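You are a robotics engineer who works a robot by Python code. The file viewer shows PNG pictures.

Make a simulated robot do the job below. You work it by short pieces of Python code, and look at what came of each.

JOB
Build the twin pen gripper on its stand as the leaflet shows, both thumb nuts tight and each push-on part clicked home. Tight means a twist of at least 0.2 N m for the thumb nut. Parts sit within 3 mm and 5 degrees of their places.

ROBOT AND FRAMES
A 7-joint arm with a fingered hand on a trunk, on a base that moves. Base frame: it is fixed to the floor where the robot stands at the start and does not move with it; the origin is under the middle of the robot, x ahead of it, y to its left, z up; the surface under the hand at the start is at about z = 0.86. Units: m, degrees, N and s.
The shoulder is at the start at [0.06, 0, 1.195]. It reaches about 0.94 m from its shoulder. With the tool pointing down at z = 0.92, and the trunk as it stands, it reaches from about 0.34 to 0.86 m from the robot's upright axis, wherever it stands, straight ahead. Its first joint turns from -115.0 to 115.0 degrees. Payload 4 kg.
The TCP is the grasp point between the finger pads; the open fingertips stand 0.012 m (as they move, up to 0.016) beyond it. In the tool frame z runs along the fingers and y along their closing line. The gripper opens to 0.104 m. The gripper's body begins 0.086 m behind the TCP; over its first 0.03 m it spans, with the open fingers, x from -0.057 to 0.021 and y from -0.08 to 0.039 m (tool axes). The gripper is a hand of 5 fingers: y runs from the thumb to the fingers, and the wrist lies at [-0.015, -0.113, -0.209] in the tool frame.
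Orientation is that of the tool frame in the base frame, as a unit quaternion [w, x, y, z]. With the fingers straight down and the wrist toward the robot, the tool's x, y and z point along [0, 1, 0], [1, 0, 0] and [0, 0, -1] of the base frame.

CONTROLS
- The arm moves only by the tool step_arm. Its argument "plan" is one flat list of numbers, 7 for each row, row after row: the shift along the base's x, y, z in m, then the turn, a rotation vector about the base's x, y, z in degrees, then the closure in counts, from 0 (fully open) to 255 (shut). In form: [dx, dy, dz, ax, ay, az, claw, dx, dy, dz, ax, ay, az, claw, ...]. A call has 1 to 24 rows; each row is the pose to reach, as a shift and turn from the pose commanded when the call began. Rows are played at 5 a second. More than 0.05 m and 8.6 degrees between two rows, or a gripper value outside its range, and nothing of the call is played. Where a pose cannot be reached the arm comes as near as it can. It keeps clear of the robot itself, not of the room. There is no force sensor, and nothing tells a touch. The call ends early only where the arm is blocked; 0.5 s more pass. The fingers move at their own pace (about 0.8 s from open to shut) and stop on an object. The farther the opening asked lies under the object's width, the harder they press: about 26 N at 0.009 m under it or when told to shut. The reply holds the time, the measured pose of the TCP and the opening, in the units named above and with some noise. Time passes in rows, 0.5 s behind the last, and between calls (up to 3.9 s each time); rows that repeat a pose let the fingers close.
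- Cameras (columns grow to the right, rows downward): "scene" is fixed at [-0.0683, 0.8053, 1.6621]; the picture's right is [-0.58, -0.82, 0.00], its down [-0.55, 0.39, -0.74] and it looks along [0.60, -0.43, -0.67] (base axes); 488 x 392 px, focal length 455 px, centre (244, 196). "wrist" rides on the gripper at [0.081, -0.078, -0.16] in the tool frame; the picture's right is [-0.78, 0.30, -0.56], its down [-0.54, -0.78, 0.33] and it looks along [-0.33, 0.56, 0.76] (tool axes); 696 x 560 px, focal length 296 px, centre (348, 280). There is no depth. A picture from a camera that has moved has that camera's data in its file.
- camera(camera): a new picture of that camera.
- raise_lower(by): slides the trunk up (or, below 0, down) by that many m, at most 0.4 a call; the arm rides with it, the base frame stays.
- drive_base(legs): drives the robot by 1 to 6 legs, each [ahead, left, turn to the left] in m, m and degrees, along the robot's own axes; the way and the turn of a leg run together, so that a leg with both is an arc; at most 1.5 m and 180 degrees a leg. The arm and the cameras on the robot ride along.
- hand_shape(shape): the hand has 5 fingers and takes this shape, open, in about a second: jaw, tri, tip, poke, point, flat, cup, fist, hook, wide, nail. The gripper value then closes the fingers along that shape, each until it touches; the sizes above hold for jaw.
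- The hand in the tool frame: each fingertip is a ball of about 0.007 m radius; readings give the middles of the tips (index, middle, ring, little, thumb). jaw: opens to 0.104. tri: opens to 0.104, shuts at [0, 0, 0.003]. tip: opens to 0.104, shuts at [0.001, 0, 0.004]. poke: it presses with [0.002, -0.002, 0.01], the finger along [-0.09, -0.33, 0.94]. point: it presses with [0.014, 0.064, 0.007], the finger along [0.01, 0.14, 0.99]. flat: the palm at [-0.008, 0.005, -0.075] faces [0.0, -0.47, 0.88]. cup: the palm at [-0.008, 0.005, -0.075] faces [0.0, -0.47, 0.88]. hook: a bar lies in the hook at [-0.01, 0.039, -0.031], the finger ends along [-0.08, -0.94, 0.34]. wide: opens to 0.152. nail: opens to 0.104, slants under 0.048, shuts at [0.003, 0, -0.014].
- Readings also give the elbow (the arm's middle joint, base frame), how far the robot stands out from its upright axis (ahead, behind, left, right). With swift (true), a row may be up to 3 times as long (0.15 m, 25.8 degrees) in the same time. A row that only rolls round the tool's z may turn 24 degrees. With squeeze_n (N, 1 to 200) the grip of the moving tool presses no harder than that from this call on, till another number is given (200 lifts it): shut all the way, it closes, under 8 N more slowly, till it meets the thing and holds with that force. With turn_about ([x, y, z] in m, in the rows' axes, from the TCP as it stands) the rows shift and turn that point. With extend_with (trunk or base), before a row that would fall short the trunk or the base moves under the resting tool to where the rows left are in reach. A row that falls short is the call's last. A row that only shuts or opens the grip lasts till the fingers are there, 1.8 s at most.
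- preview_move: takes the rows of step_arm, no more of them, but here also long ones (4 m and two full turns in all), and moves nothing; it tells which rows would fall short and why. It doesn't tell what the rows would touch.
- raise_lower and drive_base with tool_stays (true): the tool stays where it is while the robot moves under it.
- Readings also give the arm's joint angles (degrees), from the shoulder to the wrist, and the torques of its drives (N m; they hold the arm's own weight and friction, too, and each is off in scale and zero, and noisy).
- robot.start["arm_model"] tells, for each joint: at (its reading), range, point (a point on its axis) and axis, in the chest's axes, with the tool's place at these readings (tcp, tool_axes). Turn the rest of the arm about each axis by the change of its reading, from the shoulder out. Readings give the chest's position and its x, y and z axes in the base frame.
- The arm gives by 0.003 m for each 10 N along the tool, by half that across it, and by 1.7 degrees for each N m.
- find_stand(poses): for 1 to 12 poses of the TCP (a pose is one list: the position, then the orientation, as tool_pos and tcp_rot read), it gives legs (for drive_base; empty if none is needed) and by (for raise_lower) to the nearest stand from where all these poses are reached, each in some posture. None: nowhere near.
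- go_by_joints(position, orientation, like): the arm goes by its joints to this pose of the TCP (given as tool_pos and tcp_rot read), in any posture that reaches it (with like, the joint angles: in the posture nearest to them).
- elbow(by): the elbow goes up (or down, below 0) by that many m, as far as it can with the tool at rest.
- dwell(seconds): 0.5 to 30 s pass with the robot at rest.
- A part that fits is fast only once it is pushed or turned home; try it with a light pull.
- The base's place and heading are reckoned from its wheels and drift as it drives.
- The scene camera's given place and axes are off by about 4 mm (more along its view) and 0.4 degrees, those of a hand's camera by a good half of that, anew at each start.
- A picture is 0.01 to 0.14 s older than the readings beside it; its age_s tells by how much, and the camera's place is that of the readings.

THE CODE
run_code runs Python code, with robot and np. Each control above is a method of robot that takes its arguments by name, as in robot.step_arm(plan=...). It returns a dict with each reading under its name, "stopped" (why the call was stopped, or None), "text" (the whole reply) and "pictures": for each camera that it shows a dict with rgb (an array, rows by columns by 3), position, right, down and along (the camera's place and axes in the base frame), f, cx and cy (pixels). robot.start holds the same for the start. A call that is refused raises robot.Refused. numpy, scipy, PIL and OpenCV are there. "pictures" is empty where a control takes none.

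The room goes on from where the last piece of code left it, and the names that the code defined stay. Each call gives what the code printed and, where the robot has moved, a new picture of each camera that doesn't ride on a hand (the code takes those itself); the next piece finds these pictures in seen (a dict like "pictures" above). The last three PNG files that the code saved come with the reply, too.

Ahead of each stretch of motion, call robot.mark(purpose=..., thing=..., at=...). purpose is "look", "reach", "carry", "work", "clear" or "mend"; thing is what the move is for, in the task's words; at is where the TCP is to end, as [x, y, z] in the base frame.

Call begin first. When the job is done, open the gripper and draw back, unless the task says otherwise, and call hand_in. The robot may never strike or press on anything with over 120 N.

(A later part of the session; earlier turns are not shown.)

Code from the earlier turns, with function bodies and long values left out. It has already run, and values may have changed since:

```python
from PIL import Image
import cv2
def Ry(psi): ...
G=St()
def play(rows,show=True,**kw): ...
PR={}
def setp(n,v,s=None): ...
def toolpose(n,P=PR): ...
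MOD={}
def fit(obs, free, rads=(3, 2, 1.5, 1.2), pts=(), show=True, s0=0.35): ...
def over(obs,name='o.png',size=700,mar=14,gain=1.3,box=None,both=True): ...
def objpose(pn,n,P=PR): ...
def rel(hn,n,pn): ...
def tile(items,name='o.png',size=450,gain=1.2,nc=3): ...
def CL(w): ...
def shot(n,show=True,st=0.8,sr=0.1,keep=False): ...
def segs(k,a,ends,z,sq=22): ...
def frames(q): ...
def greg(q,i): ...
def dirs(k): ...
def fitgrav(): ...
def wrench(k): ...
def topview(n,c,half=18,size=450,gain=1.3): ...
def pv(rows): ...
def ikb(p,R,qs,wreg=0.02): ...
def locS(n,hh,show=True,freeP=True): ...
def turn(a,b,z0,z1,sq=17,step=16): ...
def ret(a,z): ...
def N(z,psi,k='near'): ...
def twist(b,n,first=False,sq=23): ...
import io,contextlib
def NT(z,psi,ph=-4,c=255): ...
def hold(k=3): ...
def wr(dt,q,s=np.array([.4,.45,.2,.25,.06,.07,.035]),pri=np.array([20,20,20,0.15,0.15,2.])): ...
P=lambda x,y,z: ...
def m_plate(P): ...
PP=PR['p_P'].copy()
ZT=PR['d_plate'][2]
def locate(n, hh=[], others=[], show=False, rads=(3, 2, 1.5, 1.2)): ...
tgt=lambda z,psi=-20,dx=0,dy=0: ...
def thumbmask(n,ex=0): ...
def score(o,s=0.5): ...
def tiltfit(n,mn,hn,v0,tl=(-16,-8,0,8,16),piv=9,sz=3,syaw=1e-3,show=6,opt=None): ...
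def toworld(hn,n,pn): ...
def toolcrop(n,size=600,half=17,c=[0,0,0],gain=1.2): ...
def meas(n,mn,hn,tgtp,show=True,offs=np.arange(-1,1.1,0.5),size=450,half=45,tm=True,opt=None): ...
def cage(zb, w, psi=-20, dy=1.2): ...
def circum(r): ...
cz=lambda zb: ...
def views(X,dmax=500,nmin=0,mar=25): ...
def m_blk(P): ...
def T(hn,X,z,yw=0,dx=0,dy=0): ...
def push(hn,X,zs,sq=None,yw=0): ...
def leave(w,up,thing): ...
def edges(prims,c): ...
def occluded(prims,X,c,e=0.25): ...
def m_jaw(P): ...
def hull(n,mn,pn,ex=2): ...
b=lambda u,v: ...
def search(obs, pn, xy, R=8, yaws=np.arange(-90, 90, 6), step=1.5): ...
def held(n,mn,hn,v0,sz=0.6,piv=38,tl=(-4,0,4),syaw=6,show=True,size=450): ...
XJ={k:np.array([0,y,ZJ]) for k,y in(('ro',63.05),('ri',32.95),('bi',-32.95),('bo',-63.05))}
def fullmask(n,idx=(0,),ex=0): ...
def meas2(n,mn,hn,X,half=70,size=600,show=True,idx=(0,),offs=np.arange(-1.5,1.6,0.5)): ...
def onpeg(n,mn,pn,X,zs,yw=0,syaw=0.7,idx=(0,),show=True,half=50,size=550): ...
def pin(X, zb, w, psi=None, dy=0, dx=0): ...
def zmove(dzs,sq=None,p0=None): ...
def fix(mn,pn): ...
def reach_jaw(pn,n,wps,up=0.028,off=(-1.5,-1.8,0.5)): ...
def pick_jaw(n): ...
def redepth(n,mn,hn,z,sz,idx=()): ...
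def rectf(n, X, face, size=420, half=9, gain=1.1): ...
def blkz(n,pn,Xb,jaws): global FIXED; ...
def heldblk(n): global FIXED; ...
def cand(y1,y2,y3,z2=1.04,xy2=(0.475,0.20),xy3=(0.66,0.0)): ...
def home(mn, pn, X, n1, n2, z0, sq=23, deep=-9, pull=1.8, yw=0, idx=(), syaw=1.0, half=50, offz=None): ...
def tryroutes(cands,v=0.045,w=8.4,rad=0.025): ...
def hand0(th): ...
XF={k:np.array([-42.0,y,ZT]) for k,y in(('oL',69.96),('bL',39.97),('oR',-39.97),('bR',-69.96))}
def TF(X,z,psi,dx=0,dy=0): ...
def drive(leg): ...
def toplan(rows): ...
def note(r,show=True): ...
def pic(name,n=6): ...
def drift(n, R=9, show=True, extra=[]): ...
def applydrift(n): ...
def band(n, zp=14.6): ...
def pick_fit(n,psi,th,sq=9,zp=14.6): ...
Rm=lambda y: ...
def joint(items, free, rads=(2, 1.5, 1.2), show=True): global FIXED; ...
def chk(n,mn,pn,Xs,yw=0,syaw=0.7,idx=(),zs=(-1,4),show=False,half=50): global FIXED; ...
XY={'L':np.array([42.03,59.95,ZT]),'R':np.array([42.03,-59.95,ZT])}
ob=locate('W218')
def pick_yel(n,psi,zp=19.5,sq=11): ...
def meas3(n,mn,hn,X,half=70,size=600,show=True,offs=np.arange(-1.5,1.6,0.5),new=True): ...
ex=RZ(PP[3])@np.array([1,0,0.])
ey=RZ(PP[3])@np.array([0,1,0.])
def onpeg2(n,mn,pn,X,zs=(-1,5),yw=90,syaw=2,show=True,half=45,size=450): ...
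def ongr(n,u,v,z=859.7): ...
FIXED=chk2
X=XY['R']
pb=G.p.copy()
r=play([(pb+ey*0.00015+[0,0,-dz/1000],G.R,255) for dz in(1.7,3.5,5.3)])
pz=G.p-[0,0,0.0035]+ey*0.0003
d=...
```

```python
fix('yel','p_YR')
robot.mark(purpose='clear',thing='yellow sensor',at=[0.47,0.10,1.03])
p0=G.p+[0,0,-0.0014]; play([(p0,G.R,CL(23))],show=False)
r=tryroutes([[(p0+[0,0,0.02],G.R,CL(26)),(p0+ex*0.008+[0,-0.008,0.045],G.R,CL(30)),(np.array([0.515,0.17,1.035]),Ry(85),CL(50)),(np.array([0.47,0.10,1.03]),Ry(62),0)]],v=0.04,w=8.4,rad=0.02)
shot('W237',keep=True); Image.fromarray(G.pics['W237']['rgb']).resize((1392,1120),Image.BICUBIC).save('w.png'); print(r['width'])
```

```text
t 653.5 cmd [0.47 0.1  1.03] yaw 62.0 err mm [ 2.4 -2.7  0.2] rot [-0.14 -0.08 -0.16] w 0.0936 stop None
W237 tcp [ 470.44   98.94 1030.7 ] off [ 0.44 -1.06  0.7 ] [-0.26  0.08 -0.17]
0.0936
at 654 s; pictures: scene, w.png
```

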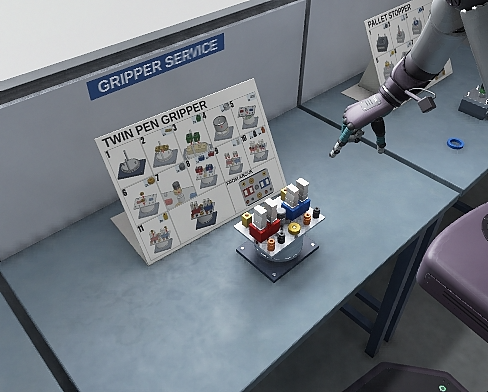

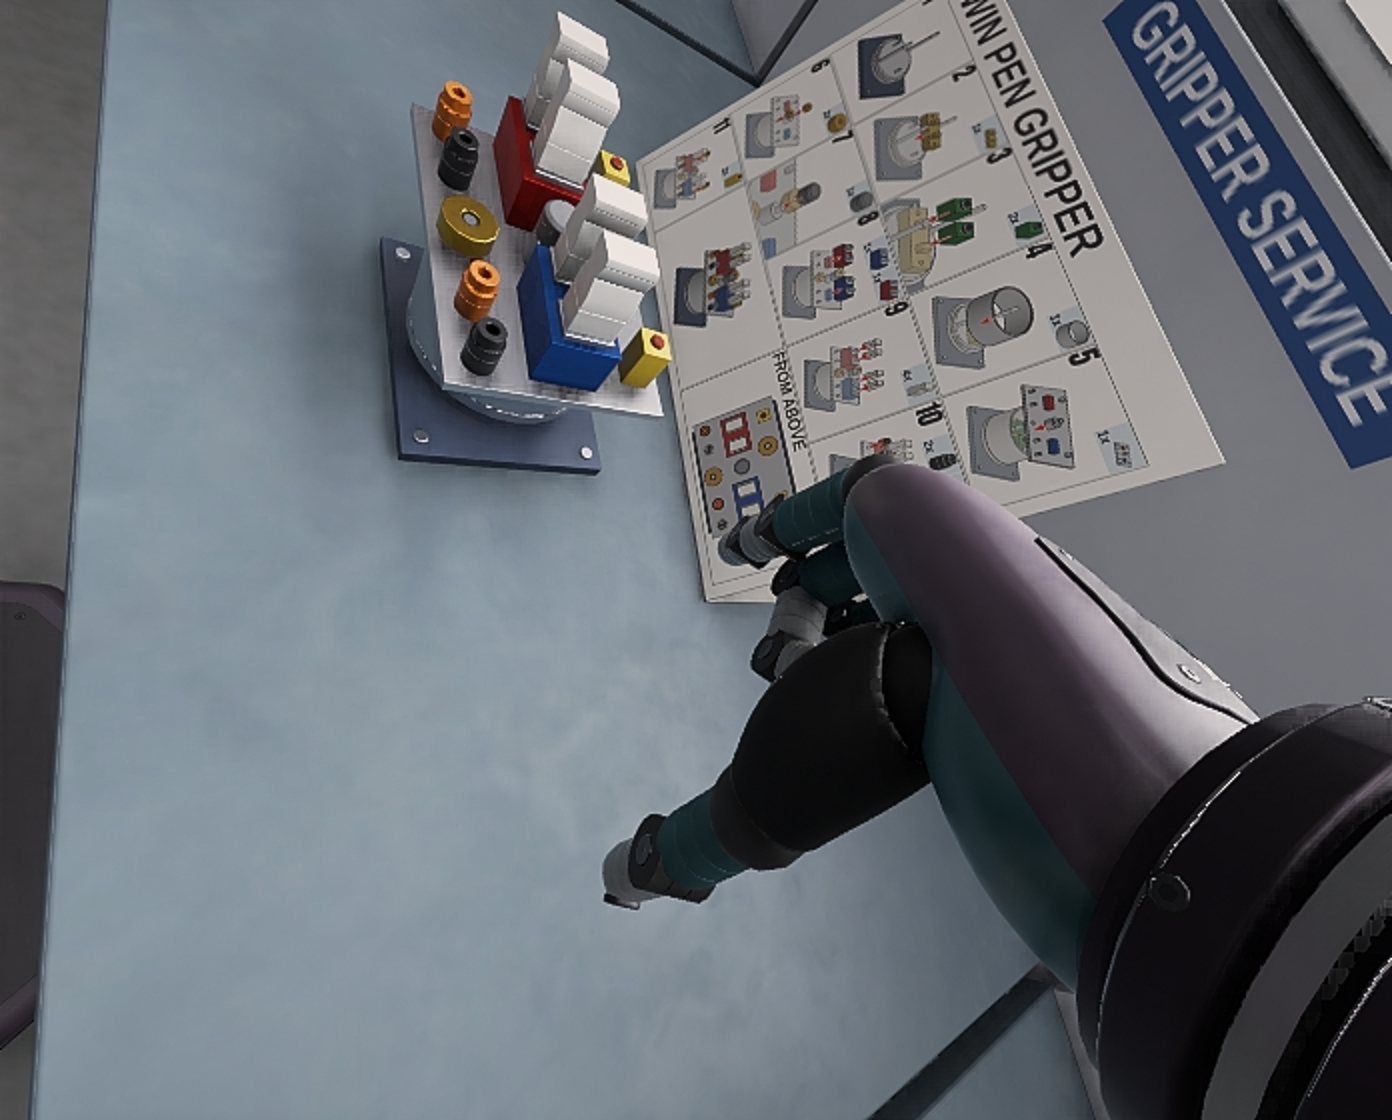

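```python
print(FIXED)
for k in(238,239): shot('W%d'%k,keep=True,show=False)
seats={'p_FoL':XF['oL'],'p_FbL':XF['bL'],'p_FoR':XF['oR'],'p_FbR':XF['bR'],'p_YL':XY['L'],'p_YR':XY['R'],'p_ro':XJ['ro'],'p_ri':XJ['ri'],'p_bi':XJ['bi'],'p_bo':XJ['bo'],'p_R':np.array([0,47.98,ZT]),'p_B':np.array([0,-47.98,ZT])}
for pn in seats:
    if pn.startswith('p_F'): setp(pn,PR[pn],[0.4,0.4,2,1e-3,0.7,0.7])
    else: setp(pn,PR[pn],[0.4,0.4,2,2,0.7,0.7])
setp('p_C',PR['p_C'],[0.4,0.4,2,1e-3,0.7,0.7]) if len(PR['p_C'])==6 else print(PR['p_C'])
hy=lambda n: hull(n,'yel','h_y',6)
items=[('W202',[],['p_FoR','p_FbR','p_YL','p_YR']),('W218',[],['p_YL','p_YR']),('W220',hy('W220'),['p_YL','p_YR']),('W227',[],['p_YR']),('W228',[],['p_YR']),('W231',hy('W231'),['p_YR']),('W237',[],[]),('W238',[],[]),('W239',[],[])]
with contextlib.redirect_stdout(io.StringIO()): obs=joint(items,list(seats)+['p_C'],show=False)
for pn in seats:
    with contextlib.redirect_stdout(io.StringIO()): d=rel(pn,None,'p_P')
    print(pn,(d-seats[pn]).round(2),(PR[pn][3:]-[PP[3],0,0]).round(1))
rel('p_C',None,'p_P'); print(MOD['cap'](PR))
over([o for o in obs if o[0]=='W237'],size=800,gain=1.1)
```

```text
[('nut', 'p_NF'), ('nut', 'p_NN'), ('cap', 'p_C'), ('blk', 'p_R'), ('blk', 'p_B'), ('jaw', 'p_bi'), ('jaw', 'p_bo'), ('jaw', 'p_ro'), ('fit', 'p_FoL'), ('fit', 'p_FbL'), ('jaw', 'p_ri'), ('fit', 'p_FoR'), ('fit', 'p_FbR'), ('yel', 'p_YL'), ('yel', 'p_YR')]
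p_FoL [ 0.01 -0.08  0.13] [0.  0.2 0.2]
p_FbL [ 0.01 -0.12  0.25] [0.  0.3 0.2]
p_FoR [ 0.02 -0.15  0.4 ] [0.  0.3 0.3]
p_FbR [ 0.03 -0.12  0.41] [0.  0.3 0.3]
p_YL [ 0.06 -0.16  0.23] [90.9  0.2 -0.1]
p_YR [ 0.23 -0.18  0.18] [86.6  0.1 -0.2]
p_ro [-0.16 -0.02  0.94] [-1.   0.3  0.4]
p_ri [0.2  0.   1.14] [-1.4  0.4 -0. ]
p_bi [ 0.53 -0.11  1.12] [-2.6  0.2 -0. ]
p_bo [ 0.1  -0.18  1.18] [-0.7 -0.1 -0.1]
p_R [ 0.02 -0.14  0.09] [-0.   0.1  0.4]
p_B [ 0.05 -0.02  0.13] [-1.2  0.1  0.5]
in p_P [-0.16 -0.18 24.38] yaw -7.3 tilt [0.2 0.2]
[('cyl', 0, 0, 0, np.float64(14.252861768909732), np.float64(10.662462443866355)), ('circ', 0, 0, np.float64(16.545562977905774), np.float64(9.025899732614938))]
at 658 s; pictures: o.png
```

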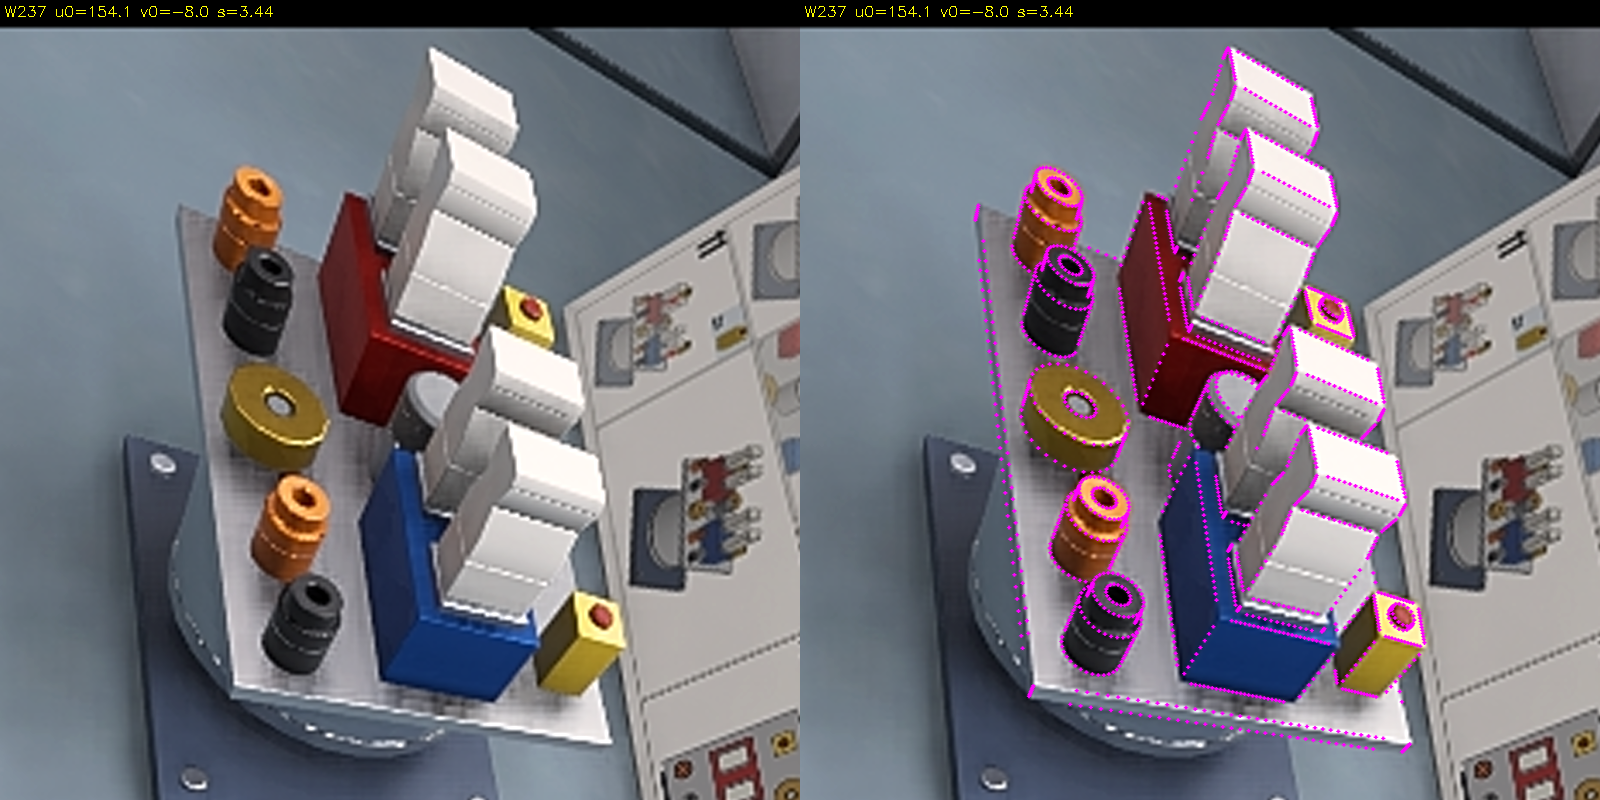

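```python
print('stand',PR['p_stand'],'plate',PR['p_P'])
for n in('W235','W236'):
    F0=FIXED; FIXED=[f for f in F0 if f[1]!='p_YR']; onpeg2(n,'yel','p_t',XY['R'],syaw=5,show=False); FIXED=F0
for n in('W237','W238','W239'):
    setp('p_t',[*P(*XY['R']),PP[3]+88,0,0],[0.4,0.4,1,6,0.4,0.4]); fit([(n,'yel','p_t')],['p_t'],rads=(1.5,1.2,1),show=False); print(n,(PR['p_t'][3]-PP[3]).round(2))
setp('p_u',PR['p_stand'],[2,2,2] if len(PR['p_stand'])==3 else [2,2,1e-3,2,1e-3,1e-3])
ob=[(n,'base','p_u',{'not':hull(n,'plate','p_P',3)}) for n in('W218','W228','W237','W238','W239')]
fit(ob,['p_u'],rads=(2,1.5,1.2)); over(ob[:1]+ob[2:3],size=600,gain=1.2)
```

```text
stand [452.8382 332.1885 897.2888   7.2627] plate [452.0235 332.6528 947.5035   7.2703   0.0156  -0.0184]
W235 on peg [ 0.15 -0.07 -0.19] yaw,tilt [86.5 -0.1 -0. ] score 83 | tcp over the seat 20.88 off [ 0.  -1.2  5.3]
W236 on peg [ 0.18 -0.08 -0.15] yaw,tilt [86.6 -0.3 -0. ] score 84 | tcp over the seat 22.02 off [-0.  -1.  -1.6]
W237 86.64
W238 86.64
W239 86.62
Traceback (most recent call last):
  File "code298", line 6, in <module>
    setp('p_u',PR['p_stand'],[2,2,2] if len(PR['p_stand'])==3 else [2,2,1e-3,2,1e-3,1e-3])
    ~~~~^^^^^^^^^^^^^^^^^^^^^^^^^^^^^^^^^^^^^^^^^^^^^^^^^^^^^^^^^^^^^^^^^^^^^^^^^^^^^^^^^^
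  File "code11", line 51, in setp
    def setp(n,v,s=None): PR[n]=np.atleast_1d(np.array(v,float)); MU[n]=PR[n].copy(); SIG[n]=np.ones(len(PR[n]))*(50 if s is None else np.array(s,float))
                                                                                             ~~~~~~~~~~~~~~~~~~~^^~~~~~~~~~~~~~~~~~~~~~~~~~~~~~~~~~~~~~~~
ValueError: operands could not be broadcast together with shapes (4,) (6,)
at 658 s; pictures: none, as the robot has not moved
```

```python
r=robot.camera(camera='scene'); now=r['pictures']['scene']['rgb']; st=robot.start['pictures']['scene']['rgb']
Image.fromarray(np.hstack([cv2.resize(x,None,fx=1.8,fy=1.8,interpolation=cv2.INTER_CUBIC) for x in(st,now)])).save('s.png')
print(r.get('width'),r.get('tool_pos'))
tile([('W227',objpose('p_NN','W227')[0]+[0,0,14],20),('W190',objpose('p_NF','W190')[0]+[0,0,14],20),('W227',objpose('p_NF','W227')[0]+[0,0,14],20)],size=400,gain=1.0,name='t.png')
```

```text
None None
at 660 s; pictures: s.png, t.png
```

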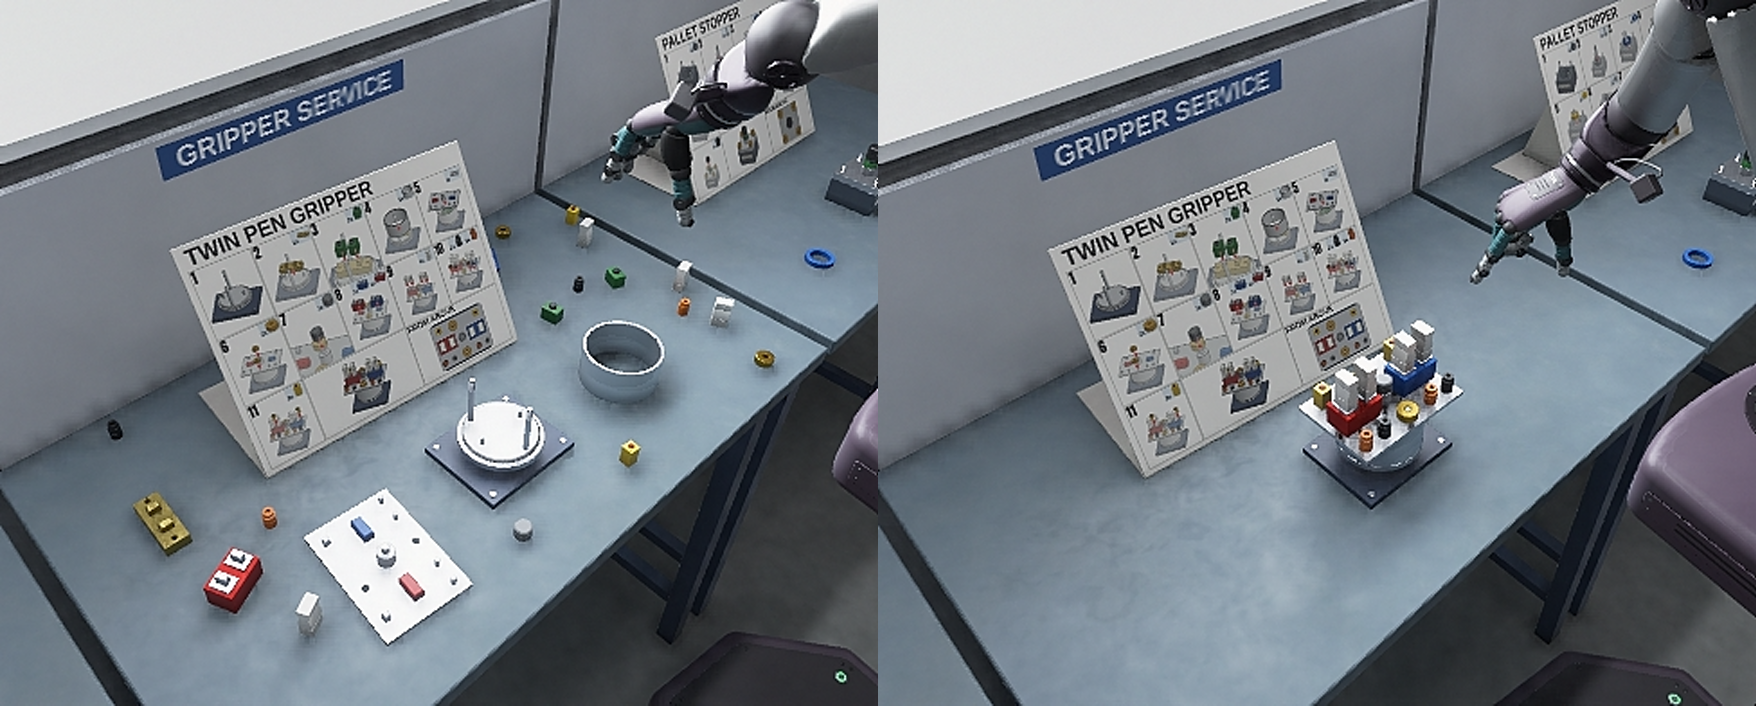

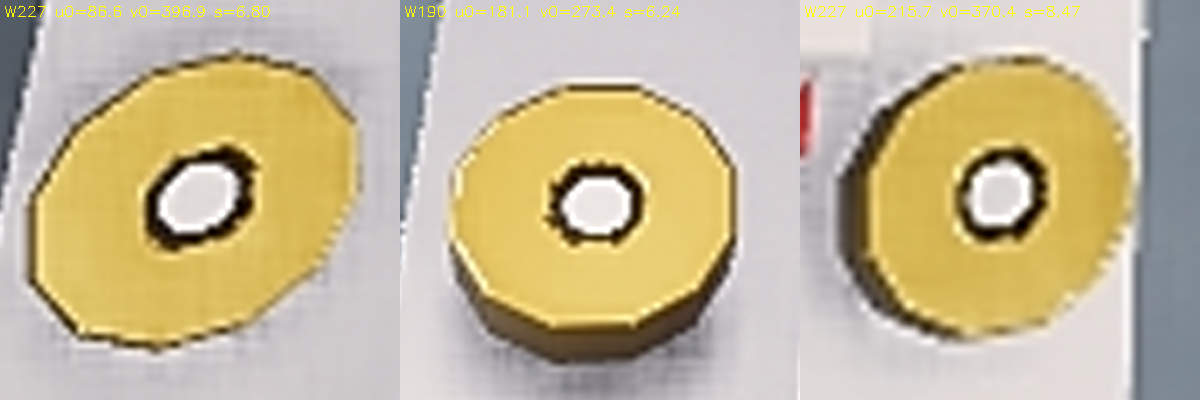

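Request:
hand_in()

```text
Handed in.
```

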